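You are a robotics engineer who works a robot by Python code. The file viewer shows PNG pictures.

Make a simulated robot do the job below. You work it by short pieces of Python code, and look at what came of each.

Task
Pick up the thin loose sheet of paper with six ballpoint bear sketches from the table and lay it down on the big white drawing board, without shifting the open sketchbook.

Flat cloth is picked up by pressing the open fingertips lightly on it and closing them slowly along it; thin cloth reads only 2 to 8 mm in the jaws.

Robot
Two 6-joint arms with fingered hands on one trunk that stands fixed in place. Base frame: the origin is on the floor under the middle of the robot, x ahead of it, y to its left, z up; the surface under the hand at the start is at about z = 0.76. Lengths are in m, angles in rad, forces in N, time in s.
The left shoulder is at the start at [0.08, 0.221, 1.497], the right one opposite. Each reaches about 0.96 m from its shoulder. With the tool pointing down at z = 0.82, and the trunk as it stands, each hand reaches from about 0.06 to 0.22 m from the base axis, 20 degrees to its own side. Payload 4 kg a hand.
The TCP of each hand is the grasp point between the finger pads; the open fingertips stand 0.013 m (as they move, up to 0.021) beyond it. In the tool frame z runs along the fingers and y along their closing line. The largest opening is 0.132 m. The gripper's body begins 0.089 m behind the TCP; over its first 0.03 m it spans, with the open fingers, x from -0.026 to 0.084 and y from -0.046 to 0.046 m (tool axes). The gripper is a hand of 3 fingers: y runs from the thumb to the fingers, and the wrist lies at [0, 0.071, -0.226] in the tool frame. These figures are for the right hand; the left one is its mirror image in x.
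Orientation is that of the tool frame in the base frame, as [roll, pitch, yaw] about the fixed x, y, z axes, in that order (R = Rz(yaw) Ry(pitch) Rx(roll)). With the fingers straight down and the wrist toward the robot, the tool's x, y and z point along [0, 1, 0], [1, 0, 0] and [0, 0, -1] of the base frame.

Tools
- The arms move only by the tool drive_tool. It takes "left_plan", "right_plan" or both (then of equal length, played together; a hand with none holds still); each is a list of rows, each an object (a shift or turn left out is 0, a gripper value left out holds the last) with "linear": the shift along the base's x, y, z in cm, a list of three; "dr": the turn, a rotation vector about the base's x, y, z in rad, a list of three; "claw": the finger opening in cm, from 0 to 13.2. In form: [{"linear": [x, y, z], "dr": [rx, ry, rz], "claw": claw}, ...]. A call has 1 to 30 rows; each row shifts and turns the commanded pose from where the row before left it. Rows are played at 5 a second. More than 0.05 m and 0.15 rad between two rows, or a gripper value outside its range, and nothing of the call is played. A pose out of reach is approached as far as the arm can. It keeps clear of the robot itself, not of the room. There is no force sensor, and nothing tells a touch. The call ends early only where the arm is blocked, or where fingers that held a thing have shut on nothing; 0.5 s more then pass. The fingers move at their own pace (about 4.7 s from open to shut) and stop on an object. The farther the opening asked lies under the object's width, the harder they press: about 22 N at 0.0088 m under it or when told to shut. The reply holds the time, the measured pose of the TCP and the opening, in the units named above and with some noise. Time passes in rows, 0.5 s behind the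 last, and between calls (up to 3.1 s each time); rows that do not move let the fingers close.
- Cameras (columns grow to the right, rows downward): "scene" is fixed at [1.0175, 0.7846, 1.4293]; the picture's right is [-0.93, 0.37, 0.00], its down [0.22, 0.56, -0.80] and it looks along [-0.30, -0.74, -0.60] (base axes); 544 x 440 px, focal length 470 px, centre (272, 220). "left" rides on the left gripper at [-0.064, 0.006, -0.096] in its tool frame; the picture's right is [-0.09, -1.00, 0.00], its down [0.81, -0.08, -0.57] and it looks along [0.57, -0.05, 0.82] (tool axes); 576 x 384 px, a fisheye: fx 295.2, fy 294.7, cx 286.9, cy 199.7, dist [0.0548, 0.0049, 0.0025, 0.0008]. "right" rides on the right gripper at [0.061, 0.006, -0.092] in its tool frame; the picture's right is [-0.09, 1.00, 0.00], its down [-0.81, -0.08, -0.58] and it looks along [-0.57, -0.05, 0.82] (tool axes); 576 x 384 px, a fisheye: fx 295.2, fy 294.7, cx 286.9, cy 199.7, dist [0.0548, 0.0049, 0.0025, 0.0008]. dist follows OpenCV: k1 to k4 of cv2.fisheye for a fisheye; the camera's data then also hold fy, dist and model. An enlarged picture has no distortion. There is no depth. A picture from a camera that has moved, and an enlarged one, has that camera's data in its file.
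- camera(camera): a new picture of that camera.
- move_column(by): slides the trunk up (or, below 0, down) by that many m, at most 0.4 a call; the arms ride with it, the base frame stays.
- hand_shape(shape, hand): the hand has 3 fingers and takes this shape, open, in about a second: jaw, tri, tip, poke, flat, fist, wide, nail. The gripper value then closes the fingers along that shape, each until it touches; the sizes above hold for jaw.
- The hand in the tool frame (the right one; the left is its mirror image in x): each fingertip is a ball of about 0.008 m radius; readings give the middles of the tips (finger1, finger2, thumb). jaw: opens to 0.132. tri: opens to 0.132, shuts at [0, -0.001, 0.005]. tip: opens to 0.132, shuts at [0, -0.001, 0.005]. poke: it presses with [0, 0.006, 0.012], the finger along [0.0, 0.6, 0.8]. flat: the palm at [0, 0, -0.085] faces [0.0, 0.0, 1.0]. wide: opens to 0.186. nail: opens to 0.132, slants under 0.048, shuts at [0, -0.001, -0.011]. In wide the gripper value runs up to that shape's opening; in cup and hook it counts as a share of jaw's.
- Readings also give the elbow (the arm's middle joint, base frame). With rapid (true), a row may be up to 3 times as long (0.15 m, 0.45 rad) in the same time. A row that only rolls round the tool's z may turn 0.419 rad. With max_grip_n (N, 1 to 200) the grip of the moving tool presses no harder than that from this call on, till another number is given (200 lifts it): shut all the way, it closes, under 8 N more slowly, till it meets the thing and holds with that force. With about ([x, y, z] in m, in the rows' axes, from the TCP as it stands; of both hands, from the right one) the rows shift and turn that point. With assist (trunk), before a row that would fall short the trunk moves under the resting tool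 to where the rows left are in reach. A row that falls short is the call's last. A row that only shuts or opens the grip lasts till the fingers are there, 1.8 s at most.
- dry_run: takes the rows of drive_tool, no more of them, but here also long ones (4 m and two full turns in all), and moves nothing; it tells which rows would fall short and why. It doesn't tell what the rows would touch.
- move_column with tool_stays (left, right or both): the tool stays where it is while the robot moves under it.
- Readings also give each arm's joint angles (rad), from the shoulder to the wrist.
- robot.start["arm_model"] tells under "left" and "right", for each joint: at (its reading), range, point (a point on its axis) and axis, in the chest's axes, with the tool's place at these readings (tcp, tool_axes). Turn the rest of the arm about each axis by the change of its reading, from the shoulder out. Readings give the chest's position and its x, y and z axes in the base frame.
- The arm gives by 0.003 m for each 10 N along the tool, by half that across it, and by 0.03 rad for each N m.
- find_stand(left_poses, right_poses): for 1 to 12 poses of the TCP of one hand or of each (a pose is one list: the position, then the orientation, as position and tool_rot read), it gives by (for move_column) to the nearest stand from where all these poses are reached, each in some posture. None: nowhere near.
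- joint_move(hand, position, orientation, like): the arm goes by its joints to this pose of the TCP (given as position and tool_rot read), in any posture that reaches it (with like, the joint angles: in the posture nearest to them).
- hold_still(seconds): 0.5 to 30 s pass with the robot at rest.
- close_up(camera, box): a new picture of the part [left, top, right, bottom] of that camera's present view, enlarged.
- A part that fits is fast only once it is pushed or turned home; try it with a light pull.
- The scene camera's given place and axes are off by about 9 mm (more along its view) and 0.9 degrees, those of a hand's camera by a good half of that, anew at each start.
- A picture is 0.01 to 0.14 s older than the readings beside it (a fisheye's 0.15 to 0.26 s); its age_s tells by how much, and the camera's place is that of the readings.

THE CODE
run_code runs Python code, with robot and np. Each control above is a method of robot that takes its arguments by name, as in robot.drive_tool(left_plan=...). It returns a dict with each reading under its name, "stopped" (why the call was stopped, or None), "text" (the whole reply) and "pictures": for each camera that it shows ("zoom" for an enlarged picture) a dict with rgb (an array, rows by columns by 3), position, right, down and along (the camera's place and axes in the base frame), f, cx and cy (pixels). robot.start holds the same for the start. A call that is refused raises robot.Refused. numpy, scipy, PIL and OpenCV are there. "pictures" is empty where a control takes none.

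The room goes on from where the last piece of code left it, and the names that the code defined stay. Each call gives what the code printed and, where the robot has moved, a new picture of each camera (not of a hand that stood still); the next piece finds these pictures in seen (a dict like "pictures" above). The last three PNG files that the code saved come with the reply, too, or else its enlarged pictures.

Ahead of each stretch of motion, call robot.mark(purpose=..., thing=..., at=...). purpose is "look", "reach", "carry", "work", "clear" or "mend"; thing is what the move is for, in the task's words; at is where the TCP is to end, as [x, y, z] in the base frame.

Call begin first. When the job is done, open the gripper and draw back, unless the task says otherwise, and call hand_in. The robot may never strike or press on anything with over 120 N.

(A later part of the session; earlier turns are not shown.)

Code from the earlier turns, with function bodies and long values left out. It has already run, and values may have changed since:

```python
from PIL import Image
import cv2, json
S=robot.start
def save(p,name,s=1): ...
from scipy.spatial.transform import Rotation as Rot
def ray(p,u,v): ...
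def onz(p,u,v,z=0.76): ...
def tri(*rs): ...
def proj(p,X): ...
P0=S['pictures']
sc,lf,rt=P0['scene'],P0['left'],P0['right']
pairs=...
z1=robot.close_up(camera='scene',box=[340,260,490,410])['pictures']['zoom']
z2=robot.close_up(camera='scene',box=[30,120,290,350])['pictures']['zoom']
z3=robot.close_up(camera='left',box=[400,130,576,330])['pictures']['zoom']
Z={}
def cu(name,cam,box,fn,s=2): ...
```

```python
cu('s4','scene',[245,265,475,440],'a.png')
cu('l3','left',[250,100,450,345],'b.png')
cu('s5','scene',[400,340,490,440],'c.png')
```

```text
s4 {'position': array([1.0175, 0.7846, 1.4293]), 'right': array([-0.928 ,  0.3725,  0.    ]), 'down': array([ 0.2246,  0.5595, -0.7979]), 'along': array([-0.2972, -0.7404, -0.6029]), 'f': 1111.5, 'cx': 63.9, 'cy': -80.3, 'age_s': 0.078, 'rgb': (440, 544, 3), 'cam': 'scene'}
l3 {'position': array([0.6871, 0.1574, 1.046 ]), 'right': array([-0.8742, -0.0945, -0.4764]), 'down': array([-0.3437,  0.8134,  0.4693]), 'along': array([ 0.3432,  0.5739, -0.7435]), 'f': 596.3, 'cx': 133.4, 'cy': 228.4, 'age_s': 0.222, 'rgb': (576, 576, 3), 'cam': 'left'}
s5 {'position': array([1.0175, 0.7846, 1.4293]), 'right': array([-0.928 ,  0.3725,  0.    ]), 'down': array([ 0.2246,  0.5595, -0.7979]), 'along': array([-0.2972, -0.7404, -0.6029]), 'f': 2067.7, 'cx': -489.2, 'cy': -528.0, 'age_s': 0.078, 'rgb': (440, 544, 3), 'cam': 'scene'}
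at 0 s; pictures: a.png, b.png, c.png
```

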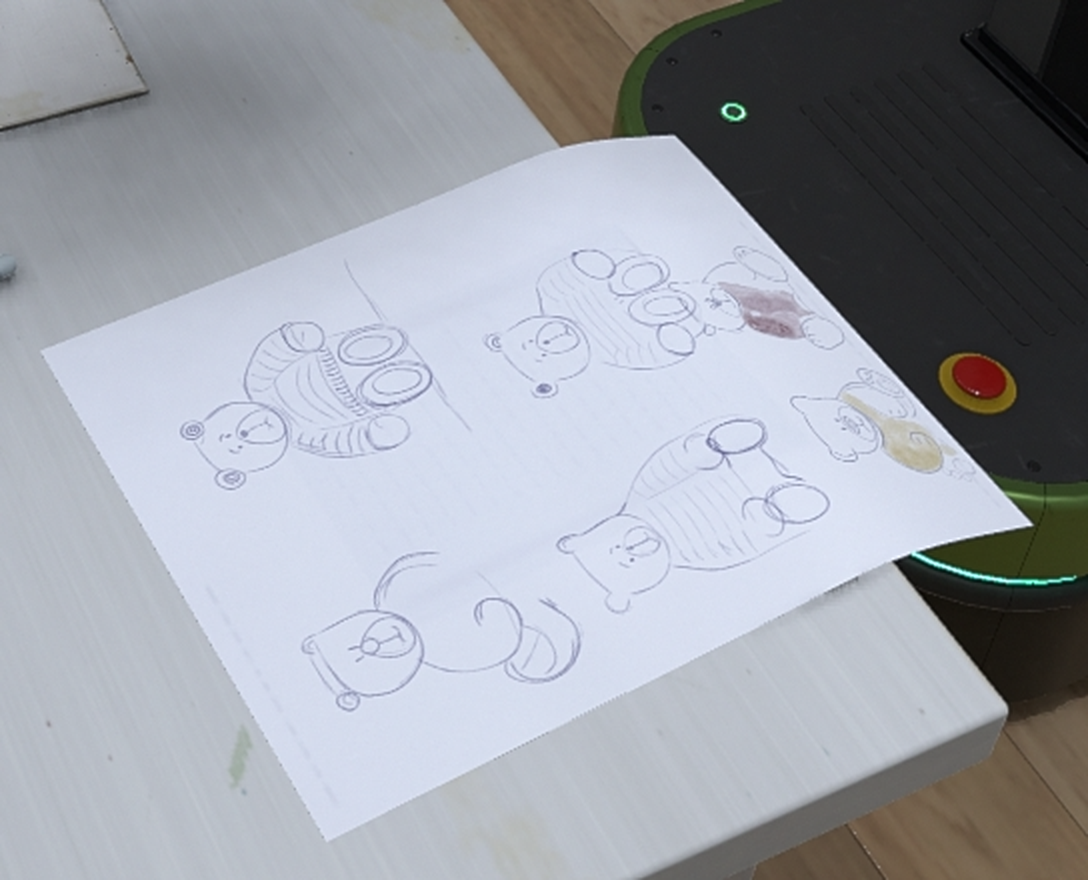

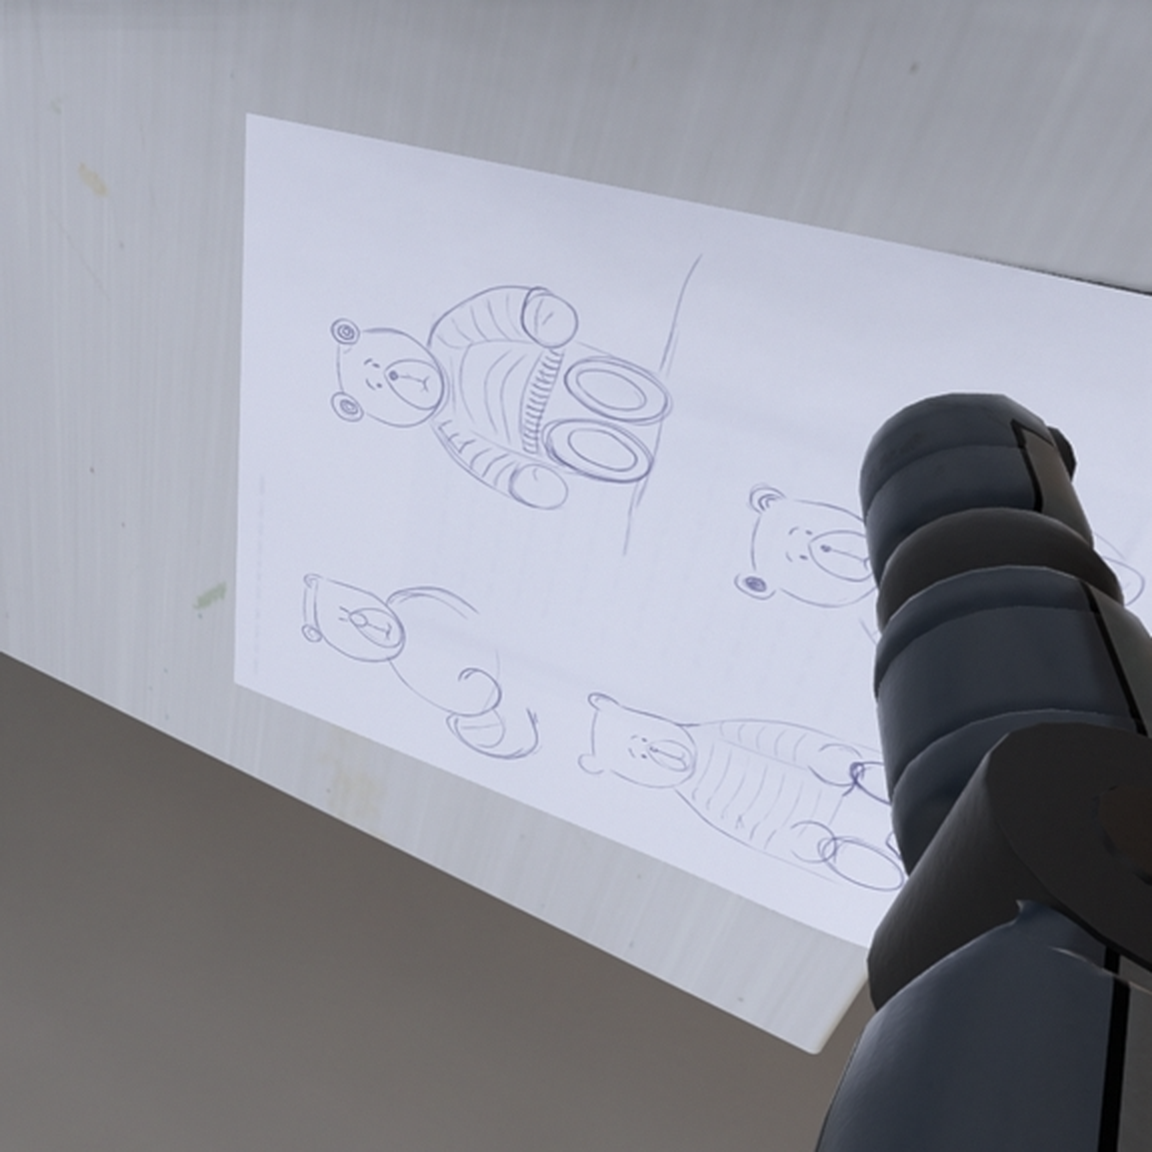

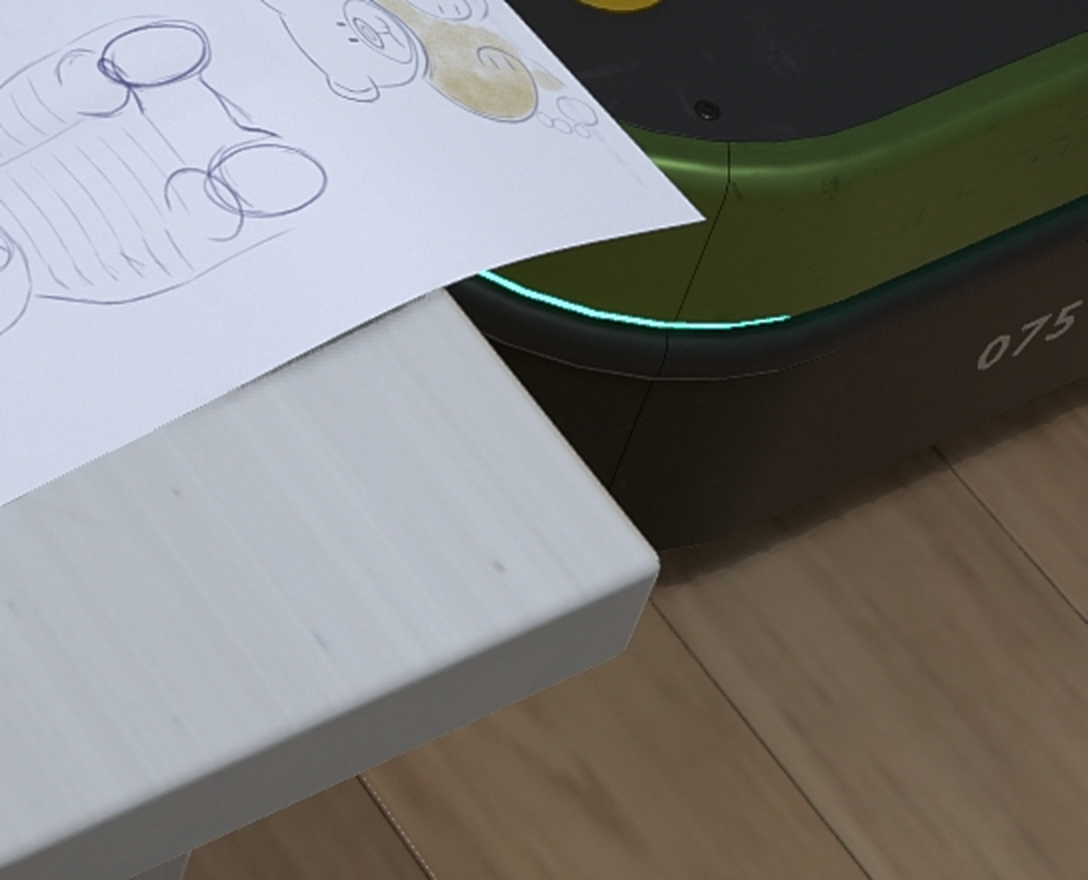

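```python
from scipy.optimize import least_squares
def Rtool(r,h): return Rot.from_euler('xyz',r[h+'_tool_rot']).as_matrix()
def tips(r,h): return np.array(r[h+'_position'])+np.array(r[h+'_fingertips'])@Rtool(r,h).T
sc['cam']='scene';lf['cam']='left';rt['cam']='right';Z.update(sc=sc,lf=lf,rt=rt)
tl,tr=tips(S,'left'),tips(S,'right')
# name: (kind, obs); kind: T table, B board, F free, or known xyz
OBS={
'pFR':('T',[('s4',41,351),('l3',247,113),('l2',746,745)]),
'pFL':('T',[('s4',328,842),('l3',234,682)]),
'ear1':('T',[('s4',192,431),('l3',345,331)]),
'ear2':('T',[('s4',231,479),('l3',348,406)]),
'ear3':('T',[('s4',544,389),('l3',756,584)]),
'ear4':('T',[('s4',348,701),('l3',312,633)]),
'dot1':('T',[('s5',498,566),('l3',741,999)]),
'dot2':('T',[('s5',177,492),('l3',632,944)]),
'dot3':('T',[('s4',352,153),('l3',914,67)]),
'dot4':('T',[('s4',48,723),('l3',92,470)]),
'smudge':('T',[('z2',610,806),('l2',485,559)]),
'dot5':('T',[('s3',194,446),('r1',103,846)]),
'dot6':('T',[('s3',214,511),('r1',125,730)]),
'bNL':('B',[('z2',989,586),('s4',148,90),('l2',1066,424)]),
'bFL':('B',[('z2',126,805),('l2',101,268)]),
'bFR':('B',[('z2',136,168),('r1',930,1026)]),
'bNR':('B',[('s3',93,325),('r1',124,1039)]),
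'cross':('B',[('z2',526,377),('r1',890,230)]),
'blue':('B',[('z2',479,409),('r1',1054,121)]),
'orange':('B',[('z2',355,211),('r1',767,858)]),
'chip':('B',[('z2',508,706),('l2',391,311)]),
'chip2':('B',[('z2',782,636),('l2',712,364)]),
'pNR':('F',[('z1',384,132),('z3',846,307)]),
'paw':('F',[('z1',487,291),('z3',553,573)]),
'ptip':('F',[('z2',336,816),('l2',259,410)]),
'bookd':('F',[('s3',190,486),('r1',145,764)]),
'spineN':('F',[('s3',320,651),('r1',137,352)]),
'spineF':('F',[('z2',645,334),('r1',628,276)]),
'lt0':(tl[0],[('s3',415,700),('lf',196,310)]),
'lt1':(tl[1],[('s3',451,748),('lf',222,397)]),
'lt2':(tl[2],[('s3',869,818),('lf',889,409)]),
'rt0':(tr[0],[('s3',207,204),('rt',894,306)]),
'rt2':(tr[2],[('s3',563,124),('rt',272,392)]),
}
CAMS=['scene','left','right']
def corr(p,c):
    q=dict(p);A=np.stack([p['right'],p['down'],p['along']],1)
    A2=A@Rot.from_rotvec(c[3:]).as_matrix()
    q['position']=np.array(p['position'])+A@c[:3];q['right'],q['down'],q['along']=A2.T
    return q
def solve(OBS,verbose=True):
    names=[k for k in OBS if isinstance(OBS[k][0],str)]
    x0=np.r_[np.zeros(18),0.76,0.004,np.concatenate([onz(Z[OBS[k][1][0][0]],OBS[k][1][0][1]/2,OBS[k][1][0][2]/2) for k in names])]
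    def res(x,show=False):
        C={c:x[6*i:6*i+6] for i,c in enumerate(CAMS)};r=[]
        for c in CAMS:
            s=1 if c=='scene' else .55
            r+=list(C[c][:3]/(np.array([.005,.005,.008])*s))+list(C[c][3:]/(.009*s))
        r+=[(x[18]-.76)/.005,(x[19]-.004)/.002]
        for k,(kind,ob) in OBS.items():
            if isinstance(kind,str):
                i=names.index(k);X=x[20+3*i:23+3*i]
                if kind=='T': r.append((X[2]-x[18])/.0005)
                if kind=='B': r.append((X[2]-x[18]-x[19])/.0005)
            else: X=kind
            es=[]
            for n,u,v in ob:
                p=corr(Z[n],C[Z[n]['cam']]);e=proj(p,X)[0]-np.array([u,v])/2
                sg=0.8 if isinstance(kind,str) else p['f']*.0015/np.linalg.norm(X-p['position'])
                r+=list(e/sg);es.append(e.round(1).tolist())
            if show: print(k,X,es)
        return np.array(r)
    s=least_squares(res,x0,x_scale=.01,loss='soft_l1')
    res(s.x,verbose);print(s.x[:18].reshape(3,6),s.x[18:20])
    return {c:s.x[6*i:6*i+6] for i,c in enumerate(CAMS)},{k:s.x[20+3*i:23+3*i] for i,k in enumerate(names)},s.x[18],s.x[19]
C,PT,zt,tb=solve(OBS)
def cz(n): return corr(Z[n],C[Z[n]['cam']])
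print('width',np.linalg.norm(PT['pFR']-PT['pFL']),'len',np.linalg.norm(PT['pFR']-PT['pNR']),'board',np.linalg.norm(PT['bNL']-PT['bFL']),np.linalg.norm(PT['bNL']-PT['bNR']))
for k,(n,u,v,z) in {'edge':('s5',445,288,zt),'corner':('s5',660,560,zt),'edge2':('s4',445,0,zt),'edge3':('z3',508,272,zt),'edge4':('z3',680,0,zt),'pNL':('s5',706,219,PT['pNR'][2]),'booka':('z2',962,405,PT['spineN'][2]),'bookb':('z2',726,474,PT['spineN'][2]),'bookc':('z2',578,222,PT['spineN'][2]),'bookb_low':('z2',724,486,zt+tb),'pala':('z2',338,195,zt+tb),'palb':('z2',688,134,zt+tb)}.items():
    print(k,onz(cz(n),u/2,v/2,z))
```

```text
pFR [0.833  0.2641 0.7608] [[-0.1, 0.1], [0.2, -0.0], [-0.2, 0.1]]
pFL [0.82   0.4738 0.7606] [[-0.3, -0.1], [0.1, 0.4]]
ear1 [0.796  0.3188 0.7607] [[-0.1, -0.1], [0.0, 0.1]]
ear2 [0.7917 0.3427 0.7606] [[-0.1, -0.2], [0.0, 0.2]]
ear3 [0.67   0.3519 0.7608] [[0.0, 0.1], [0.0, -0.1]]
ear4 [0.7927 0.4346 0.7606] [[0.1, -0.1], [-0.2, 0.0]]
dot1 [0.6256 0.5089 0.7606] [[-0.2, -0.0], [0.0, 0.5]]
dot2 [0.6695 0.4771 0.7632] [[0.2, 0.2], [0.2, -30.2]]
dot3 [0.6803 0.2182 0.7607] [[-0.7, 0.1], [0.2, 0.2]]
dot4 [0.8841 0.4045 0.7607] [[0.4, 0.0], [-0.4, -0.2]]
smudge [0.958  0.2178 0.7608] [[0.3, 0.3], [-0.1, -0.2]]
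dot5 [ 0.7016 -0.3187  0.7607] [[0.1, 0.0], [0.1, 0.1]]
dot6 [ 0.7105 -0.2618  0.7607] [[0.4, -0.0], [0.4, 0.1]]
bNL [0.7427 0.1545 0.7634] [[0.1, -0.6], [0.2, -0.3], [-0.3, 0.1]]
bFL [1.1613 0.1341 0.7637] [[0.4, 0.4], [-0.4, -0.1]]
bFR [ 1.131  -0.4646  0.7636] [[0.1, -0.1], [0.1, 0.0]]
bNR [ 0.7126 -0.4424  0.7637] [[-0.1, 0.2], [-0.2, 0.1]]
cross [ 0.9279 -0.1167  0.7636] [[-0.3, -0.4], [-0.1, -0.2]]
blue [ 0.9593 -0.0956  0.7637] [[-0.0, 0.1], [-0.0, 0.0]]
orange [ 0.9966 -0.3463  0.7637] [[-0.0, -0.2], [-0.0, -0.1]]
chip [0.9895 0.1413 0.7638] [[-0.4, 0.0], [0.4, -0.0]]
chip2 [0.8535 0.1483 0.7638] [[-0.3, 0.2], [0.2, -0.0]]
pNR [0.5395 0.2458 0.7414] [[-0.5, 0.2], [0.1, 0.2]]
paw [0.552  0.3223 0.7466] [[0.6, -0.3], [-0.2, -0.3]]
ptip [1.0741 0.1777 0.7645] [[-0.1, -0.1], [0.1, 0.1]]
bookd [ 0.7175 -0.2738  0.7683] [[-0.0, -0.0], [-0.0, -0.0]]
spineN [ 0.7099 -0.1287  0.7701] [[-0.3, -0.0], [-0.2, -0.1]]
spineF [ 0.8525 -0.1215  0.7699] [[0.2, 0.1], [0.1, 0.1]]
lt0 [0.7959 0.2087 0.9906] [[1.4, -2.0], [0.1, -2.1]]
lt1 [0.7955 0.2328 0.9902] [[1.6, -0.1], [0.8, 1.7]]
lt2 [0.6652 0.2209 0.9201] [[-1.7, 0.2], [-3.3, -0.8]]
rt0 [ 0.7325 -0.1653  0.9512] [[0.6, 1.6], [-0.9, -1.0]]
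rt2 [ 0.5832 -0.178   0.9532] [[0.5, -0.6], [-0.3, 2.2]]
[[ 0.003   0.0026  0.019  -0.0102  0.0106  0.0113]
 [ 0.0056 -0.0008  0.0011  0.0098 -0.0077  0.004 ]
 [-0.0013  0.0013 -0.0186 -0.0018  0.0031 -0.0109]] [0.7607 0.003 ]
width 0.21013090012218794 len 0.2947890988300583 board 0.41915228101893587 0.597660627980936
edge [0.5991 0.4606 0.7607]
corner [0.5994 0.5189 0.7607]
edge2 [0.599  0.1511 0.7607]
edge3 [0.5989 0.2492 0.7607]
edge4 [0.5996 0.1933 0.7607]
pNL [0.5315 0.4583 0.7414]
booka [0.7015 0.0181 0.7701]
bookb [0.8448 0.0241 0.7701]
bookc [ 0.8618 -0.2626  0.7701]
bookb_low [0.8471 0.0261 0.7637]
pala [ 1.0046 -0.3713  0.7637]
palb [ 0.7603 -0.3585  0.7637]
at 0 s; pictures: none, as the robot has not moved
```

```python
AM=S['arm_model']
CH0=np.array(S['chest position']);CA=np.array(S['chest axes']).T
def fk(h,q,dz=0):
    m=AM[h];R=np.eye(3);t=np.zeros(3);pts=[]
    for i in range(7):
        p=np.array(m['point'][i]);pts.append(R@p+t)
        Ri=Rot.from_rotvec(np.array(m['axis'][i])*(q[i]-m['at'][i])).as_matrix()
        t=R@(p-Ri@p)+t;R=R@Ri
    o=CH0+[0,0,dz]
    return o+CA@(R@np.array(m['tcp'])+t),CA@R@np.array(m['tool_axes']).T,o+np.array(pts)@CA.T
IDX=[0,1,3,4,5,6]
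def ik(h,p,R,dz,q0=None):
    m=AM[h];q0=np.array(m['at'] if q0 is None else q0,float);rg=np.array(m['range'])[IDX]
    def f(x):
        q=np.zeros(7);q[IDX]=x;a,B,_=fk(h,q,dz)
        return np.r_[a-p,0.3*Rot.from_matrix(B@R.T).as_rotvec()]
    s=least_squares(f,np.clip(q0[IDX],rg[:,0]+1e-3,rg[:,1]-1e-3),bounds=(rg[:,0],rg[:,1]))
    q=np.zeros(7);q[IDX]=s.x;return q,np.linalg.norm(s.fun)
print(fk('left',S['left_joint angles']),Rtool(S,'left'))
d2r=np.pi/180
def Rp(head,beta,psi):
    # head: heading of the sheet's long axis; beta: pitch down of the pinched patch; psi: tool yaw in the sheet's plane
    head,beta,psi=head*d2r,beta*d2r,psi*d2r
    t=np.array([np.cos(head)*np.cos(beta),np.sin(head)*np.cos(beta),-np.sin(beta)]);e=np.array([-np.sin(head),np.cos(head),0]);n=np.cross(t,e)
    z=np.cos(psi)*t+np.sin(psi)*e
    return np.stack([np.cross(n,z),n,z],1)
for head,p in [(-90,[0.98,0.08,0.80]),(-80,[0.975,0.085,0.80]),(-70,[0.95,0.085,0.80])]:
  for psi in [0,20,30,40,50]:
    for beta in [15,30]:
        out=[]
        for dz in [-.3,-.4,-.5,-.6]:
            q,e=ik('left',np.array(p),Rp(head,beta,psi),dz,[0,1,0,.5,1,-1,0]);out.append(round(e,3))
        print(head,psi,beta,out,q)
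```

```text
(array([0.7252, 0.2202, 0.9618]), array([[ 0.0002,  0.8757,  0.4829],
       [ 1.    , -0.0003,  0.    ],
       [ 0.0001,  0.4829, -0.8757]]), array([[0.0801, 0.2203, 1.6004],
       [0.08  , 0.2203, 1.4968],
       [0.1474, 0.2203, 1.4067],
       [0.335 , 0.2202, 1.2191],
       [0.4457, 0.2202, 1.1852],
       [0.6781, 0.2201, 1.1935],
       [0.6646, 0.2201, 1.1249]])) [[ 0.0008  0.8773  0.4799]
 [ 1.     -0.0012  0.0005]
 [ 0.001   0.4799 -0.8773]]
-90 0 15 [np.float64(0.176), np.float64(0.156), np.float64(0.145), np.float64(0.143)] [ 0.0612  1.5001  0.      0.2112  0.5924 -1.4543 -1.428 ]
-90 0 30 [np.float64(0.166), np.float64(0.149), np.float64(0.142), np.float64(0.144)] [ 0.0184  1.5516  0.      0.2112  0.3395 -1.4885 -1.4096]
-90 20 15 [np.float64(0.123), np.float64(0.1), np.float64(0.086), np.float64(0.083)] [ 0.0427  1.493   0.      0.2112  0.5472 -1.2947 -1.2357]
-90 20 30 [np.float64(0.112), np.float64(0.093), np.float64(0.083), np.float64(0.084)] [-0.0008  1.543   0.      0.2113  0.2855 -1.3309 -1.2171]
-90 30 15 [np.float64(0.098), np.float64(0.073), np.float64(0.059), np.float64(0.055)] [ 0.0262  1.4894  0.      0.2113  0.503  -1.2113 -1.1237]
-90 30 30 [np.float64(0.089), np.float64(0.067), np.float64(0.056), np.float64(0.056)] [-0.0174  1.5369  0.      0.2113  0.2367 -1.2493 -1.1046]
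-90 40 15 [np.float64(0.077), np.float64(0.049), np.float64(0.033), np.float64(0.029)] [ 0.0036  1.4856  0.      0.2112  0.4378 -1.1257 -0.9923]
-90 40 30 [np.float64(0.068), np.float64(0.044), np.float64(0.031), np.float64(0.031)] [-0.0399  1.5289  0.      0.2112  0.1671 -1.1663 -0.9726]
-90 50 15 [np.float64(0.058), np.float64(0.028), np.float64(0.011), np.float64(0.006)] [-0.0267  1.4811  0.      0.2112  0.3428 -1.0397 -0.8305]
-90 50 30 [np.float64(0.051), np.float64(0.024), np.float64(0.009), np.float64(0.008)] [-0.0698  1.5182  0.      0.2112  0.0687 -1.0836 -0.8112]
-80 0 15 [np.float64(0.148), np.float64(0.127), np.float64(0.115), np.float64(0.112)] [ 0.0615  1.4984  0.      0.2112  0.5817 -1.4139 -1.311 ]
-80 0 30 [np.float64(0.142), np.float64(0.124), np.float64(0.117), np.float64(0.118)] [ 0.019   1.5511  0.      0.2112  0.3317 -1.4783 -1.2691]
-80 20 15 [np.float64(0.096), np.float64(0.072), np.float64(0.058), np.float64(0.055)] [ 0.0331  1.4951  0.      0.2112  0.5019 -1.2545 -1.0999]
-80 20 30 [np.float64(0.091), np.float64(0.07), np.float64(0.06), np.float64(0.061)] [-0.0121  1.5467  0.      0.2113  0.237  -1.3261 -1.0595]
-80 30 15 [np.float64(0.074), np.float64(0.047), np.float64(0.032), np.float64(0.028)] [ 0.0102  1.4934  0.      0.2113  0.4342 -1.1729 -0.9693]
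-80 30 30 [np.float64(0.069), np.float64(0.046), np.float64(0.035), np.float64(0.035)] [-0.036   1.5422  0.      0.2113  0.1633 -1.2502 -0.9307]
-80 40 15 [np.float64(0.055), np.float64(0.026), np.float64(0.009), np.float64(0.005)] [-0.0204  1.4911  0.      0.2112  0.3383 -1.092  -0.8101]
-80 40 30 [np.float64(0.051), np.float64(0.025), np.float64(0.013), np.float64(0.013)] [-0.067   1.5352  0.      0.2112  0.0644 -1.1765 -0.776 ]
-80 50 15 [np.float64(0.04), np.float64(0.009), np.float64(0.0), np.float64(0.0)] [-0.0642  1.2813  0.      0.6339  0.1738 -1.21   -0.5512]
-80 50 30 [np.float64(0.038), np.float64(0.01), np.float64(0.0), np.float64(0.0)] [-0.1072  1.3887  0.      0.4902 -0.0657 -1.2434 -0.5923]
-70 0 15 [np.float64(0.104), np.float64(0.081), np.float64(0.069), np.float64(0.066)] [ 0.0562  1.501   0.      0.2112  0.5648 -1.4024 -1.1985]
-70 0 30 [np.float64(0.103), np.float64(0.084), np.float64(0.076), np.float64(0.078)] [ 0.0119  1.5565  0.      0.2113  0.3187 -1.4996 -1.1318]
-70 20 15 [np.float64(0.055), np.float64(0.029), np.float64(0.014), np.float64(0.011)] [ 0.016   1.5037  0.      0.2112  0.4451 -1.2475 -0.9574]
-70 20 30 [np.float64(0.054), np.float64(0.032), np.float64(0.022), np.float64(0.024)] [-0.0334  1.5581  0.      0.2112  0.1806 -1.3599 -0.8965]
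-70 30 15 [np.float64(0.035), np.float64(0.006), np.float64(0.0), np.float64(0.0)] [-0.0192  1.3062  0.      0.6204  0.3177 -1.3499 -0.7145]
-70 30 30 [np.float64(0.034), np.float64(0.011), np.float64(0.0), np.float64(0.001)] [-0.0668  1.5558  0.      0.2112  0.0797 -1.2947 -0.7463]
-70 40 15 [np.float64(0.019), np.float64(0.0), np.float64(0.0), np.float64(0.0)] [-0.0659  1.1885  0.      0.8519  0.1722 -1.3733 -0.5081]
-70 40 30 [np.float64(0.02), np.float64(0.0), np.float64(0.0), np.float64(0.0)] [-0.1109  1.3151  0.      0.6887 -0.0515 -1.4513 -0.5672]
-70 50 15 [np.float64(0.01), np.float64(0.0), np.float64(0.0), np.float64(0.0)] [-0.1193  1.1251  0.      0.9641  0.0113 -1.3639 -0.3181]
-70 50 30 [np.float64(0.013), np.float64(0.0), np.float64(0.0), np.float64(0.0)] [-0.1604  1.2271  0.      0.8342 -0.1971 -1.4516 -0.4035]
at 0 s; pictures: none, as the robot has not moved
```

```python
def eul(R): return Rot.from_matrix(R).as_euler('xyz')
BOARD=np.array([PT[k][:2] for k in ['bNL','bFL','bFR','bNR']])
BOOK=np.array([[0.700,0.020],[0.847,0.026],[0.864,-0.265],[0.716,-0.275]])
def sheet(Rc,head):
    t=np.array([np.cos(head*d2r),np.sin(head*d2r)]);e=np.array([-t[1],t[0]]);Rc=np.array(Rc)
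    return np.array([Rc,Rc+.21*e,Rc+.21*e+.297*t,Rc+.297*t]),t,e
def pd(poly,p): return cv2.pointPolygonTest((poly*1000).astype(np.float32),tuple(map(float,p*1000)),True)/1000
def margins(Q): return round(min(pd(BOARD,p) for p in Q),3),round(min([-pd(Q,p) for p in BOOK]+[-pd(BOOK,p) for p in Q]),3)
for head,Rc in [(-90,(0.895,0.08)),(-85,(0.882,0.08)),(-85,(0.885,0.04)),(-80,(0.87,0.075))]:
  Q,t,e=sheet(Rc,head);print(head,Rc,margins(Q))
  for off,psi in [(0.05,30),(0.05,35),(0.04,35)]:
    g=Q[0]+0.022*t+off*e;cen=Q.mean(0);d=(cen-g)/np.linalg.norm(cen-g);hd=np.arctan2(d[1],d[0])/d2r
    R=Rp(hd,30,head+psi-hd);out=[];out2=[]
    for dz in [-.3,-.35,-.4,-.45,-.5]:
        q,er=ik('left',np.r_[g,0.80],R,dz,[0,1,0,.5,1,-1,0]);out.append((round(float(er),3),round(float(q[3]),2)))
        q,er=ik('left',np.r_[g+0.12*d,1.03],R,dz,[0,1,0,.5,1,-1,0]);out2.append((round(float(er),3),round(float(q[3]),2)))
    print('  ',off,psi,g,round(hd),out,'|',g+.12*d,out2)
for dz in [0,-.3,-.4,-.45,-.5]:
    for p in ([0.5605,0.297,0.763],[0.50,0.257,0.763]):
        q,er=ik('left',np.array(p),Rp(3.5,0,33),dz,[0,-.5,0,2,0,-1,0]);print(dz,q,round(er,4),fk('left',q,dz)[2][[3,5]].ravel())
for pit in [0.5,0.7,0.9,1.1]:
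    for dz in [0,-.4,-.5]:
        q,er=ik('right',np.array(S['right_position']),Rp(0,90-pit/d2r,0),dz);print('R',pit,dz,q,round(er,4),fk('right',q,dz)[2][[3,5]].ravel())
```

```text
-90 (0.895, 0.08) (0.038, 0.034)
   0.05 30 [0.945 0.058] -67 [(0.076, 0.21), (0.065, 0.21), (0.056, 0.21), (0.05, 0.21), (0.047, 0.21)] | [ 0.9928 -0.052 ] [(0.097, 0.21), (0.098, 0.21), (0.101, 0.21), (0.106, 0.21), (0.114, 0.21)]
   0.05 35 [0.945 0.058] -67 [(0.064, 0.21), (0.052, 0.21), (0.044, 0.21), (0.038, 0.21), (0.035, 0.21)] | [ 0.9928 -0.052 ] [(0.086, 0.21), (0.086, 0.21), (0.09, 0.21), (0.095, 0.21), (0.103, 0.21)]
   0.04 35 [0.935 0.058] -63 [(0.058, 0.21), (0.047, 0.21), (0.038, 0.21), (0.032, 0.21), (0.029, 0.21)] | [ 0.9898 -0.0487] [(0.085, 0.21), (0.086, 0.21), (0.089, 0.21), (0.095, 0.21), (0.103, 0.21)]
-85 (0.882, 0.08) (0.027, 0.04)
   0.05 30 [0.9337 0.0624] -62 [(0.058, 0.21), (0.047, 0.21), (0.038, 0.21), (0.032, 0.21), (0.029, 0.21)] | [ 0.991 -0.043] [(0.086, 0.21), (0.087, 0.21), (0.09, 0.21), (0.096, 0.21), (0.104, 0.21)]
   0.05 35 [0.9337 0.0624] -62 [(0.047, 0.21), (0.035, 0.21), (0.026, 0.21), (0.02, 0.21), (0.017, 0.21)] | [ 0.991 -0.043] [(0.076, 0.21), (0.077, 0.21), (0.08, 0.21), (0.086, 0.21), (0.094, 0.21)]
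   0.04 35 [0.9238 0.0616] -58 [(0.041, 0.21), (0.029, 0.21), (0.02, 0.21), (0.014, 0.21), (0.012, 0.21)] | [ 0.9877 -0.04  ] [(0.075, 0.21), (0.076, 0.21), (0.08, 0.21), (0.085, 0.21), (0.094, 0.21)]
-85 (0.885, 0.04) (0.022, 0.039)
   0.05 30 [0.9367 0.0224] -62 [(0.063, 0.21), (0.052, 0.21), (0.043, 0.21), (0.037, 0.21), (0.034, 0.21)] | [ 0.994 -0.083] [(0.096, 0.21), (0.096, 0.21), (0.1, 0.21), (0.105, 0.21), (0.113, 0.21)]
   0.05 35 [0.9367 0.0224] -62 [(0.053, 0.21), (0.04, 0.21), (0.031, 0.21), (0.025, 0.21), (0.022, 0.21)] | [ 0.994 -0.083] [(0.086, 0.21), (0.087, 0.21), (0.09, 0.21), (0.095, 0.21), (0.104, 0.21)]
   0.04 35 [0.9268 0.0216] -58 [(0.047, 0.21), (0.035, 0.21), (0.026, 0.21), (0.02, 0.21), (0.017, 0.21)] | [ 0.9907 -0.08  ] [(0.085, 0.21), (0.086, 0.21), (0.089, 0.21), (0.095, 0.21), (0.103, 0.21)]
-80 (0.87, 0.075) (0.017, 0.031)
   0.05 30 [0.9231 0.062 ] -57 [(0.041, 0.21), (0.029, 0.21), (0.021, 0.21), (0.015, 0.21), (0.012, 0.21)] | [ 0.9893 -0.0381] [(0.077, 0.21), (0.078, 0.21), (0.081, 0.21), (0.087, 0.21), (0.096, 0.21)]
   0.05 35 [0.9231 0.062 ] -57 [(0.031, 0.21), (0.019, 0.21), (0.009, 0.21), (0.003, 0.21), (0.0, 0.21)] | [ 0.9893 -0.0381] [(0.068, 0.21), (0.069, 0.21), (0.072, 0.21), (0.078, 0.21), (0.086, 0.21)]
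   0.04 35 [0.9132 0.0603] -53 [(0.025, 0.21), (0.013, 0.21), (0.004, 0.21), (0.0, 0.37), (0.0, 0.46)] | [ 0.9858 -0.0353] [(0.067, 0.21), (0.068, 0.21), (0.071, 0.21), (0.077, 0.21), (0.086, 0.21)]
0 [-0.1852  0.3312  0.      0.2111 -1.764  -0.598   2.412 ] 0.0072 [0.2351 0.1912 1.1544 0.3767 0.1646 0.842 ]
0 [-0.3879  0.1141  0.      0.5381 -1.4581 -0.7196  2.2354] 0.0 [0.1544 0.1899 1.1285 0.3187 0.1227 0.8337]
-0.3 [-0.1899 -0.2051  0.      1.9207 -0.6705 -1.1368  0.9318] 0.0 [0.0415 0.2277 0.8219 0.3791 0.1627 0.8337]
-0.3 [-0.3879 -0.3316  0.      2.0241 -0.7619 -1.2486  1.1074] 0.0 [0.0002 0.2529 0.8298 0.3186 0.1227 0.8337]
-0.4 [-0.1899 -0.1546  0.      2.1714 -0.6117 -1.379   0.7429] 0.0 [0.0601 0.2241 0.7204 0.3791 0.1627 0.8337]
-0.4 [-0.3879 -0.285   0.      2.2839 -0.7178 -1.4758  0.8966] 0.0 [0.0161 0.2464 0.7262 0.3186 0.1227 0.8337]
-0.45 [-0.1899 -0.0954  0.      2.2729 -0.6001 -1.5112  0.6507] 0.0 [0.082  0.2199 0.6698 0.3791 0.1627 0.8337]
-0.45 [-0.3879 -0.2239  0.      2.3921 -0.7143 -1.6036  0.7855] 0.0 [0.0372 0.2378 0.6727 0.3186 0.1227 0.8337]
-0.5 [-0.1899 -0.0108  0.      2.3572 -0.6011 -1.6505  0.5554] 0.0 [0.1133 0.2139 0.6213 0.3791 0.1627 0.8337]
-0.5 [-0.3879 -0.1324  0.      2.4836 -0.7267 -1.7413  0.6642] 0.0 [0.069  0.2248 0.62   0.3186 0.1227 0.8337]
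R 0.5 0 [-0.0816  0.4292  0.      1.3022  0.017  -1.929   0.0859] 0.0 [ 0.2699 -0.2058  1.1716  0.6125 -0.1778  1.1887]
R 0.5 -0.4 [-0.0848  1.6609  0.      0.0349  0.0198 -2.0071  0.1057] 0.1581 [ 0.4487 -0.1901  1.1683  0.7915 -0.1609  1.1733]
R 0.5 -0.5 [-0.0863  1.8007  0.      0.0349  0.0209 -2.0071  0.113 ] 0.169 [ 0.4351 -0.1907  1.1192  0.7739 -0.1614  1.172 ]
R 0.7 0 [-0.0891  0.2973  0.      1.4588 -0.0003 -1.7543  0.089 ] 0.0 [ 0.2256 -0.2084  1.1493  0.5673 -0.1778  1.175 ]
R 0.7 -0.4 [-0.0911  1.6941  0.      0.0349  0.0027 -2.0071  0.1084] 0.179 [ 0.4459 -0.188   1.1805  0.7882 -0.1568  1.1969]
R 0.7 -0.5 [-0.0918  1.8345  0.      0.0349  0.0022 -2.0071  0.1113] 0.175 [ 0.4306 -0.1892  1.1312  0.7672 -0.1582  1.1955]
R 0.9 0 [-0.0974  0.1795  0.      1.5541 -0.0196 -1.5328  0.096 ] 0.0 [ 0.1838 -0.2112  1.1345  0.5258 -0.1778  1.1525]
R 0.9 -0.4 [-0.1008  0.4737  0.      2.061  -0.0396 -2.0071  0.0743] 0.1213 [ 0.2838 -0.2008  0.7803  0.5089 -0.1781  1.0396]
R 0.9 -0.5 [-0.1044  0.6246  0.      2.0356 -0.0542 -2.0071  0.0669] 0.1684 [ 0.3287 -0.1953  0.7147  0.5197 -0.1753  1.0003]
R 1.1 0 [-0.1059  0.0801  0.      1.5904 -0.0433 -1.271   0.1102] 0.0 [ 0.1475 -0.2142  1.126   0.4896 -0.1778  1.1222]
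R 1.1 -0.4 [-0.1078  0.45    0.      2.1547 -0.0592 -2.0071  0.0657] 0.0726 [ 0.2762 -0.2002  0.7756  0.4825 -0.1779  1.05  ]
R 1.1 -0.5 [-0.1116  0.5957  0.      2.1367 -0.075  -2.0071  0.0556] 0.1198 [ 0.3203 -0.1945  0.7076  0.4902 -0.1755  1.0063]
at 0 s; pictures: none, as the robot has not moved
```

```python
PSI=48;OFF=0.07;H0=3.55
def wr(p,R,dz): return np.linalg.norm(np.array(p)+R@[0,0.071,-0.226]-[0.08,0.2205,1.497+dz])
for head,Rc in [(-90,(0.892,0.09)),(-88,(0.885,0.09)),(-85,(0.88,0.09))]:
    Q,t,e=sheet(Rc,head);g=Q[0]+0.025*t+OFF*e
    print(head,margins(Q),g,[[round(float(wr(np.r_[g,0.808],Rp(head,b,PSI),dz)),3) for dz in (-.35,-.4,-.45,-.5,-.55)] for b in (20,30)])
for p,hd,b in [([0.93,-0.12,1.03],-80,0),([0.92,-0.12,1.08],-80,0),([0.94,-0.05,0.93],-85,15)]:
    print(p,[round(float(wr(p,Rp(hd,b,PSI),dz)),3) for dz in (-.35,-.4,-.45,-.5,-.55)])
t0=np.array([np.cos(H0*d2r),np.sin(H0*d2r),0]);e0=np.array([-t0[1],t0[0],0])
G=PT['pFR']-(0.297-0.025)*t0+OFF*e0;G[2]=0.764;print('G',G)
keys=[(G+[-.075,-.03,.06],H0,0),(G+[-.06,-.03,0],H0,0),(G,H0,0),([.62,.31,.90],H0,10),([.70,.29,1.02],H0,10),([.78,.23,1.08],-15,5),([.87,.05,1.09],-55,0),([.915,-.12,1.07],-80,0),([.935,-.05,.93],-85,15),([.955,.068,.808],-87,22)]
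for dz in (-.42,-.48):
    q=[0,-.3,0,2,-.6,-1.3,.7]
    for p,hd,b in keys:
        q,er=ik('left',np.array(p),Rp(hd,b,PSI),dz,q);print(dz,q.round(2),round(er,4),fk('left',q,dz)[2][[3,5]].ravel().round(3))
print(robot.find_stand(left_poses=[list(map(float,np.r_[p,eul(Rp(hd,b,PSI))])) for p,hd,b in keys]))
for x,pit in [(0.48,.3),(0.47,.45),(0.47,.6)]:
    q,er=ik('right',np.array([x,-0.22,0.957]),Rp(0,90-pit/d2r,0),0,[0,.4,0,1.3,0,-1.9,0]);print('R',pit,q,round(er,4),fk('right',q,0)[2][[3,5]].ravel())
```

```text
-90 (0.042, 0.031) [0.962 0.065] [[0.748, 0.735, 0.725, 0.719, 0.715], [0.744, 0.732, 0.724, 0.718, 0.717]]
-88 (0.039, 0.035) [0.9558 0.0675] [[0.739, 0.725, 0.715, 0.709, 0.705], [0.736, 0.724, 0.715, 0.709, 0.708]]
-85 (0.029, 0.038) [0.9519 0.0712] [[0.73, 0.716, 0.706, 0.699, 0.696], [0.728, 0.716, 0.707, 0.702, 0.7]]
[0.93, -0.12, 1.03] [0.696, 0.694, 0.696, 0.702, 0.711]
[0.92, -0.12, 1.08] [0.685, 0.687, 0.693, 0.702, 0.715]
[0.94, -0.05, 0.93] [0.708, 0.702, 0.7, 0.701, 0.705]
G [0.5572 0.3171 0.764 ]
-0.42 [-0.4  -0.1   0.    2.38 -0.87 -1.84  0.86] 0.0 [0.08  0.22  0.7   0.342 0.11  0.895]
-0.42 [-0.38 -0.15  0.    2.23 -0.83 -1.69  1.  ] 0.0 [0.063 0.227 0.7   0.357 0.11  0.835]
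-0.42 [-0.23 -0.02  0.    2.1  -0.77 -1.6   0.91] 0.0 [0.108 0.214 0.701 0.417 0.14  0.835]
-0.42 [-0.2   0.41  0.    2.07 -0.81 -2.01  0.51] 0.0023 [0.259 0.183 0.747 0.494 0.134 0.994]
-0.42 [-0.21  0.76  0.    1.79 -0.86 -2.01  0.45] 0.0218 [0.361 0.161 0.832 0.576 0.115 1.096]
-0.42 [-0.22  0.94  0.    1.67 -0.63 -1.93  0.33] 0.0 [0.398 0.15  0.887 0.597 0.105 1.164]
-0.42 [-0.25  1.03  0.    1.44 -0.1  -1.6   0.08] 0.0 [0.411 0.137 0.917 0.646 0.077 1.161]
-0.42 [-0.33  1.25  0.    0.86  0.18 -1.26 -0.2 ] 0.0 [ 0.428  0.101  0.996  0.724 -0.     1.141]
-0.42 [-0.23  1.16  0.    0.74  0.15 -1.2  -0.51] 0.0 [0.43  0.139 0.962 0.757 0.062 1.037]
-0.42 [-0.07  1.18  0.    0.39  0.21 -0.93 -0.81] 0.0 [0.44  0.196 0.969 0.782 0.173 0.93 ]
-0.48 [-0.4   0.03  0.    2.47 -0.93 -1.97  0.68] 0.0 [0.126 0.201 0.643 0.342 0.11  0.895]
-0.48 [-0.38 -0.06  0.    2.35 -0.86 -1.83  0.85] 0.0 [0.093 0.215 0.64  0.357 0.11  0.835]
-0.48 [-0.23  0.06  0.    2.21 -0.78 -1.73  0.78] 0.0 [0.138 0.207 0.645 0.417 0.14  0.835]
-0.48 [-0.2   0.48  0.    2.1  -0.86 -2.01  0.42] 0.0255 [0.283 0.179 0.702 0.493 0.136 0.971]
-0.48 [-0.21  0.87  0.    1.76 -0.9  -2.01  0.38] 0.0386 [0.383 0.156 0.803 0.58  0.114 1.082]
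-0.48 [-0.22  1.07  0.    1.62 -0.65 -1.99  0.28] 0.0 [0.42  0.145 0.872 0.597 0.105 1.164]
-0.48 [-0.25  1.16  0.    1.38 -0.1  -1.67  0.07] 0.0 [0.428 0.133 0.9   0.646 0.077 1.161]
-0.48 [-0.33  1.38  0.    0.79  0.18 -1.31 -0.2 ] 0.0 [ 0.435  0.099  0.981  0.724 -0.     1.141]
-0.48 [-0.23  1.24  0.    0.75  0.14 -1.29 -0.49] 0.0 [0.438 0.137 0.932 0.757 0.062 1.037]
-0.48 [-0.07  1.17  0.    0.59  0.18 -1.12 -0.77] 0.0 [0.439 0.196 0.905 0.782 0.173 0.93 ]
{'stopped': None, 'text': 'by: None', 'by': None, 'pictures': {}}
R 0.3 [-0.0038 -0.0411  0.      1.8113  0.0014 -2.0071  0.0043] 0.0625 [ 0.1025 -0.2213  1.1205  0.4453 -0.22    1.151 ]
R 0.45 [-0.0042 -0.1051  0.      1.9364  0.0009 -2.0071  0.0044] 0.0273 [ 0.0784 -0.2214  1.1198  0.4186 -0.22    1.1712]
R 0.6 [-0.0045 -0.1469  0.      2.0121  0.0004 -1.9634  0.0045] 0.0 [ 0.0627 -0.2214  1.1202  0.401  -0.2199  1.1831]
at 0 s; pictures: scene
```

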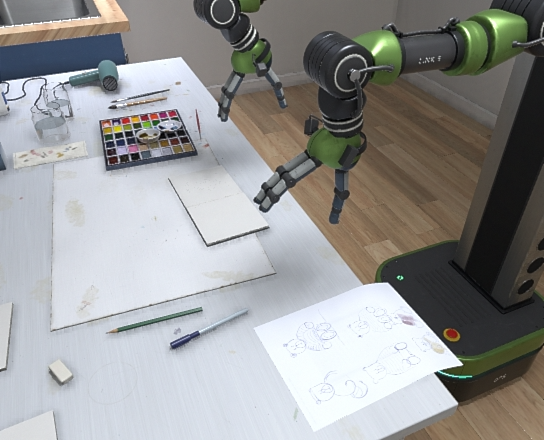

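```python
def fs(ks,psi=None):
    return robot.find_stand(left_poses=[list(map(float,np.r_[p,eul(Rp(hd,b,PSI if psi is None else psi))])) for p,hd,b in ks])['by']
for k in keys: print(k,fs([k]))
for k in [([.95,.072,.808],-85,22),([.945,.072,.808],-85,22),([.94,.072,.808],-85,22),([.945,.072,.808],-88,22),([.935,.072,.808],-88,22),([.935,.072,.808],-85,22)]:
    b=fs([k]);print(k,b,None if b is None else wr(k[0],Rp(k[1],k[2],PSI),b))
```

```text
(array([0.4822, 0.2871, 0.824 ]), 3.55, 0) -0.1
(array([0.4972, 0.2871, 0.764 ]), 3.55, 0) -0.2
(array([0.5572, 0.3171, 0.764 ]), 3.55, 0) -0.2
([0.62, 0.31, 0.9], 3.55, 10) -0.2
([0.7, 0.29, 1.02], 3.55, 10) -0.1
([0.78, 0.23, 1.08], -15, 5) -0.1
([0.87, 0.05, 1.09], -55, 0) -0.3
([0.915, -0.12, 1.07], -80, 0) -0.3
([0.935, -0.05, 0.93], -85, 15) None
([0.955, 0.068, 0.808], -87, 22) None
([0.95, 0.072, 0.808], -85, 22) None None
([0.945, 0.072, 0.808], -85, 22) None None
([0.94, 0.072, 0.808], -85, 22) None None
([0.945, 0.072, 0.808], -88, 22) None None
([0.935, 0.072, 0.808], -88, 22) None None
([0.935, 0.072, 0.808], -85, 22) -0.5 0.6828723352222922
at 0 s; pictures: scene
```

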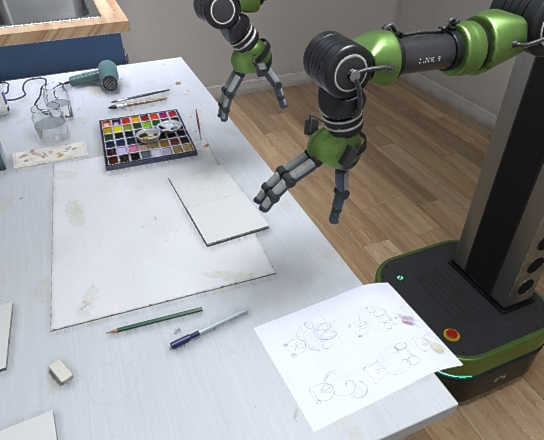

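```python
pL=np.array(S['left_position']);RL=Rtool(S,'left')
def row(p0,R0,p1,R1,claw=None):
    r={'linear':[float(v) for v in (np.array(p1)-p0)*100],'dr':[float(v) for v in Rot.from_matrix(R1@R0.T).as_rotvec()]}
    if claw is not None:r['claw']=float(claw)
    return r
for x in [0.88,0.90,0.91,0.92,0.93,0.94]:
    p=[x,0.07,1.10];R=Rp(-87,22,PSI)
    r=robot.dry_run(left_plan=[row(pL,RL,p,R)]);print(x,round(wr(p,R,0),3),r['text'])
print(r.keys())
```

```text
0.88 0.685 every row is in reach
left fingertips at the last pose, as now bent (base frame): [[0.876, 0.031, 1.165], [0.891, 0.048, 1.171], [0.88, 0.096, 1.03]]
0.9 0.704 every row is in reach
left fingertips at the last pose, as now bent (base frame): [[0.896, 0.031, 1.165], [0.911, 0.048, 1.171], [0.9, 0.096, 1.03]]
0.91 0.713 every row is in reach
left fingertips at the last pose, as now bent (base frame): [[0.906, 0.031, 1.165], [0.921, 0.048, 1.171], [0.91, 0.096, 1.03]]
0.92 0.722 every row is in reach
left fingertips at the last pose, as now bent (base frame): [[0.916, 0.031, 1.165], [0.931, 0.048, 1.171], [0.92, 0.096, 1.03]]
0.93 0.731 left hand would fall short: row 1 (row 1: the arm is stretched; short by 0.016 m and 0.07 rad; the last pose is in reach with the trunk moved by -0.05 m; with assist the robot looks for a place from which the rows are in reach)
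left fingertips at the last pose, as now bent (base frame): [[0.926, 0.031, 1.165], [0.941, 0.048, 1.171], [0.93, 0.096, 1.03]]
0.94 0.741 left hand would fall short: row 1 (row 1: the arm is stretched; short by 0.032 m and 0.122 rad; the last pose is in reach with the trunk moved by -0.05 m; with assist the robot looks for a place from which the rows are in reach)
left fingertips at the last pose, as now bent (base frame): [[0.936, 0.031, 1.165], [0.951, 0.048, 1.171], [0.94, 0.096, 1.03]]
dict_keys(['stopped', 'text', 'left hand would fall short', 'left fingertips at the last pose, as now bent (base frame)', 'pictures'])
at 0 s; pictures: scene
```

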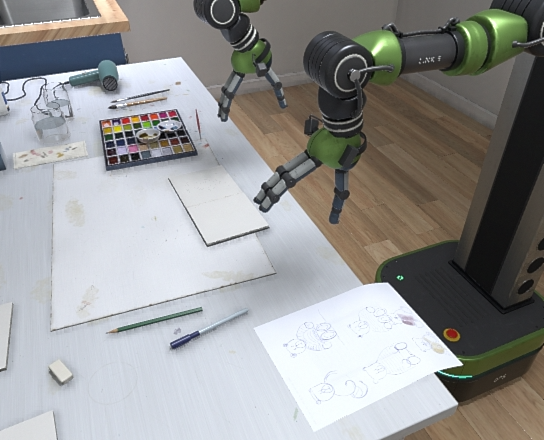

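```python
from scipy.interpolate import PchipInterpolator, CubicSpline
from scipy.spatial.transform import Slerp
print('base LED',tri(ray(cz('z1'),456/2,104/2),ray(cz('rt'),110,57)))
OFF=0.066
G=PT['pFR']-(0.297-0.027)*t0+OFF*e0;G[2]=0.764;print(G)
def ease(n):
    s=np.arange(n+1)/n;return 0.35*s+0.65*(s*s*(3-2*s))
def rows(ps,Rs,claws=None):
    out=[row(ps[i],Rs[i],ps[i+1],Rs[i+1],None if claws is None else claws[i+1]) for i in range(len(ps)-1)]
    print(len(out),'rows; max',max(np.linalg.norm(r['linear']) for r in out).round(2),max(np.linalg.norm(r['dr']) for r in out).round(3))
    return out
def slerp(R0,R1,s): return Slerp([0,1],Rot.from_matrix([R0,R1]))(np.clip(s,0,1)).as_matrix()
n=13;s=ease(n)
RG=Rp(H0,0,PSI);P1=np.array([0.485,0.272,0.972])
Lp=rows(pL+np.outer(s,P1-pL),slerp(RL,RG,s),13.2+(7.5-13.2)*np.arange(n+1)/n)
pR=np.array(S['right_position']);RR=Rtool(S,'right');PR1=np.array([0.475,-0.21,0.957])
Rr=rows(pR+np.outer(s,PR1-pR),slerp(RR,Rp(0,90-0.68/d2r,0),1-(1-s)**2.2))
print(robot.dry_run(left_plan=Lp,right_plan=Rr)['text'])
q=S['right_joint angles']
for p,R in zip(pR+np.outer(s,PR1-pR),slerp(RR,Rp(0,90-0.68/d2r,0),1-(1-s)**2.2)):
    q,er=ik('right',p,R,0,q);print(q.round(2),round(er,3))
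```

```text
base LED (array([ 0.1501, -0.1355,  0.2573]), [0.0009, 0.0009])
[0.5595 0.3133 0.764 ]
13 rows; max 2.54 0.139
13 rows; max 1.9 0.097
right hand would fall short: row 1, 2, 3, 4, 5, 6, 7, 8, 9, 10, 11, 12, 13 (row 1: joint 5 at its end (1 is at the shoulder); short by 0.008 m and 0.052 rad; another posture of the arm reaches the last pose; with assist the robot looks for a place from which the rows are in reach)
left fingertips at the last pose, as now bent (base frame): [[0.496, 0.269, 1.047], [0.477, 0.283, 1.047], [0.486, 0.275, 0.898]]
right fingertips at the last pose, as now bent (base frame): [[0.532, -0.198, 1.002], [0.532, -0.222, 1.002], [0.416, -0.209, 0.908]]
[-0.07  1.02  0.    0.21  0.05 -1.93  0.06] 0.002
[-0.07  0.9   0.    0.45  0.04 -2.01  0.07] 0.01
[-0.07  0.79  0.    0.63  0.04 -2.01  0.07] 0.026
[-0.07  0.59  0.    0.98  0.04 -2.01  0.08] 0.035
[-0.07  0.41  0.    1.28  0.03 -2.01  0.08] 0.031
[-0.07  0.28  0.    1.48  0.02 -2.01  0.07] 0.019
[-0.06  0.19  0.    1.63  0.01 -2.01  0.07] 0.007
[-0.06  0.11  0.    1.74  0.01 -1.98  0.06] 0.0
[-0.06  0.03  0.    1.83  0.01 -1.94  0.06] 0.0
[-0.05 -0.04  0.    1.89  0.   -1.91  0.05] 0.0
[-0.05 -0.09  0.    1.94  0.   -1.88  0.05] 0.0
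[-0.04 -0.13  0.    1.98  0.   -1.87  0.04] 0.0
[-0.04 -0.16  0.    2.01  0.   -1.86  0.04] 0.0
[-0.04 -0.18  0.    2.03  0.   -1.86  0.04] 0.0
at 0 s; pictures: scene
```

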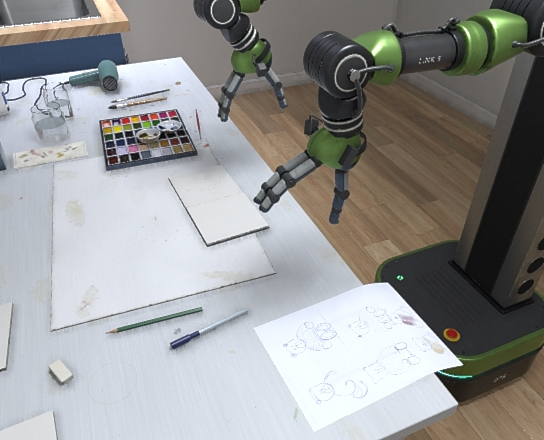

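```python
def jpath(h,p0,R0,q0,q1,s,dz=0):
    a0,B0,_=fk(h,q0,dz);ps=[];Rs=[]
    for u in s:
        a,B,_=fk(h,q0+(q1-q0)*u,dz);ps.append(p0+a-a0);Rs.append(B@B0.T@R0)
    return np.array(ps),np.array(Rs)
q0=np.array(S['right_joint angles'])
q1,er=ik('right',np.array([0.47,-0.19,0.93]),Rp(0,90-0.66/d2r,0),0,q);print(q1,er)
ps,Rs=jpath('right',pR,RR,q0,q1,s);print(ps)
Rr=rows(ps,Rs)
print(robot.dry_run(left_plan=Lp,right_plan=Rr)['text'])
```

```text
[-0.1019 -0.1903  0.      1.9597  0.0039 -1.8074  0.1026] 1.1404109172477273e-08
[[ 0.6586 -0.1779  0.9569]
 [ 0.6577 -0.1777  0.947 ]
 [ 0.6551 -0.1775  0.9331]
 [ 0.6498 -0.1775  0.9173]
 [ 0.6408 -0.1777  0.9018]
 [ 0.6278 -0.1782  0.8886]
 [ 0.6107 -0.1791  0.8796]
 [ 0.5902 -0.1804  0.8757]
 [ 0.5673 -0.1821  0.8774]
 [ 0.5437 -0.184   0.8842]
 [ 0.5209 -0.186   0.8948]
 [ 0.5006 -0.1879  0.9072]
 [ 0.4843 -0.1895  0.919 ]
 [ 0.4734 -0.1906  0.9278]]
13 rows; max 2.52 0.067
every row is in reach
left fingertips at the last pose, as now bent (base frame): [[0.496, 0.269, 1.047], [0.477, 0.283, 1.047], [0.486, 0.275, 0.898]]
right fingertips at the last pose, as now bent (base frame): [[0.532, -0.178, 0.971], [0.532, -0.202, 0.971], [0.413, -0.19, 0.881]]
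at 0 s; pictures: scene
```

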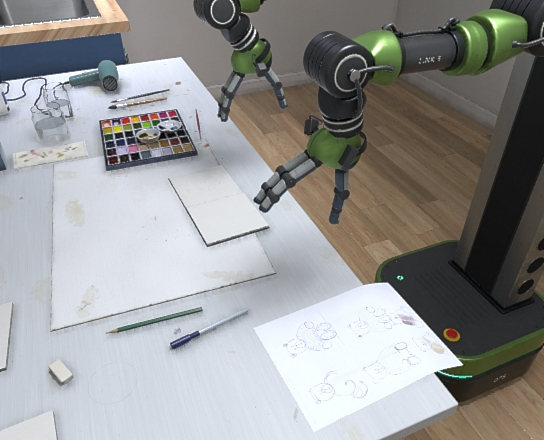

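```python
robot.mark(purpose='reach',thing='sheet of paper with six bear sketches',at=[0.485,0.272,0.762])
r=robot.drive_tool(left_plan=Lp,right_plan=Rr);print(r['text'])
if r['stopped'] is None and tips(r,'right')[:,0].max()<0.56 and tips(r,'left')[:,0].max()<0.51:
    r=robot.move_column(by=float(round(0.762-r['left_position'][2],3)));print(r['text'])
```

```text
time_s: 4.0
left_position: [0.4837, 0.273, 0.9723]
left_tool_rot: [1.574, 0.002, 2.465]
left_finger_gap: 0.0746
left_shape: jaw
left_fingertips: [[-0.012, 0.046, 0.0053], [0.0119, 0.0455, 0.0037], [0.0, -0.0476, 0.0042]]
left_joint angles: [-0.443, -0.222, 0.0, 1.676, -0.876, -1.316, 1.513]
left_elbow: [0.0386, 0.2405, 1.1228]
right_position: [0.4701, -0.1918, 0.9303]
right_tool_rot: [2.488, 0.005, 1.566]
right_finger_gap: 0.132
right_shape: jaw
right_fingertips: [[0.0125, 0.0739, 0.0056], [-0.0121, 0.0742, 0.0056], [0.0, -0.0754, 0.0038]]
right_joint angles: [-0.101, -0.187, 0.0, 1.96, 0.0, -1.817, 0.105]
right_elbow: [0.0456, -0.2244, 1.1216]
left joints allow a turn about the tool's z of: [1.396, -1.047]
right joints allow a turn about the tool's z of: [2.793, -3.142]
trunk travel left (down, up): [-0.749, 0.091]
chest position: [0.0012, 0.0, 1.4967]
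chest axes: [[1.0, 0.0, -0.0012], [0.0, 1.0, 0.0], [0.0012, 0.0, 1.0]]
time_s: 7.0
left_position: [0.4824, 0.2732, 0.7635]
left_tool_rot: [1.575, 0.002, 2.469]
left_finger_gap: 0.0746
left_shape: jaw
left_fingertips: [[-0.012, 0.046, 0.0053], [0.0119, 0.0455, 0.0037], [0.0, -0.0476, 0.0042]]
left_joint angles: [-0.443, -0.225, 0.0, 1.681, -0.876, -1.319, 1.513]
left_elbow: [0.0375, 0.2426, 0.9151]
right_position: [0.4692, -0.1902, 0.7217]
right_tool_rot: [2.487, 0.004, 1.568]
right_finger_gap: 0.132
right_shape: jaw
right_fingertips: [[0.0125, 0.0739, 0.0056], [-0.0121, 0.0742, 0.0056], [0.0, -0.0754, 0.0038]]
right_joint angles: [-0.101, -0.19, 0.0, 1.967, 0.0, -1.819, 0.105]
right_elbow: [0.0459, -0.2234, 0.9098]
trunk travel left (down, up): [-0.539, 0.301]
chest position: [0.0031, 0.0006, 1.2866]
chest axes: [[1.0, 0.0, -0.0012], [0.0, 1.0, 0.0], [0.0012, 0.0, 1.0]]
at 7 s; pictures: scene, right, left
```

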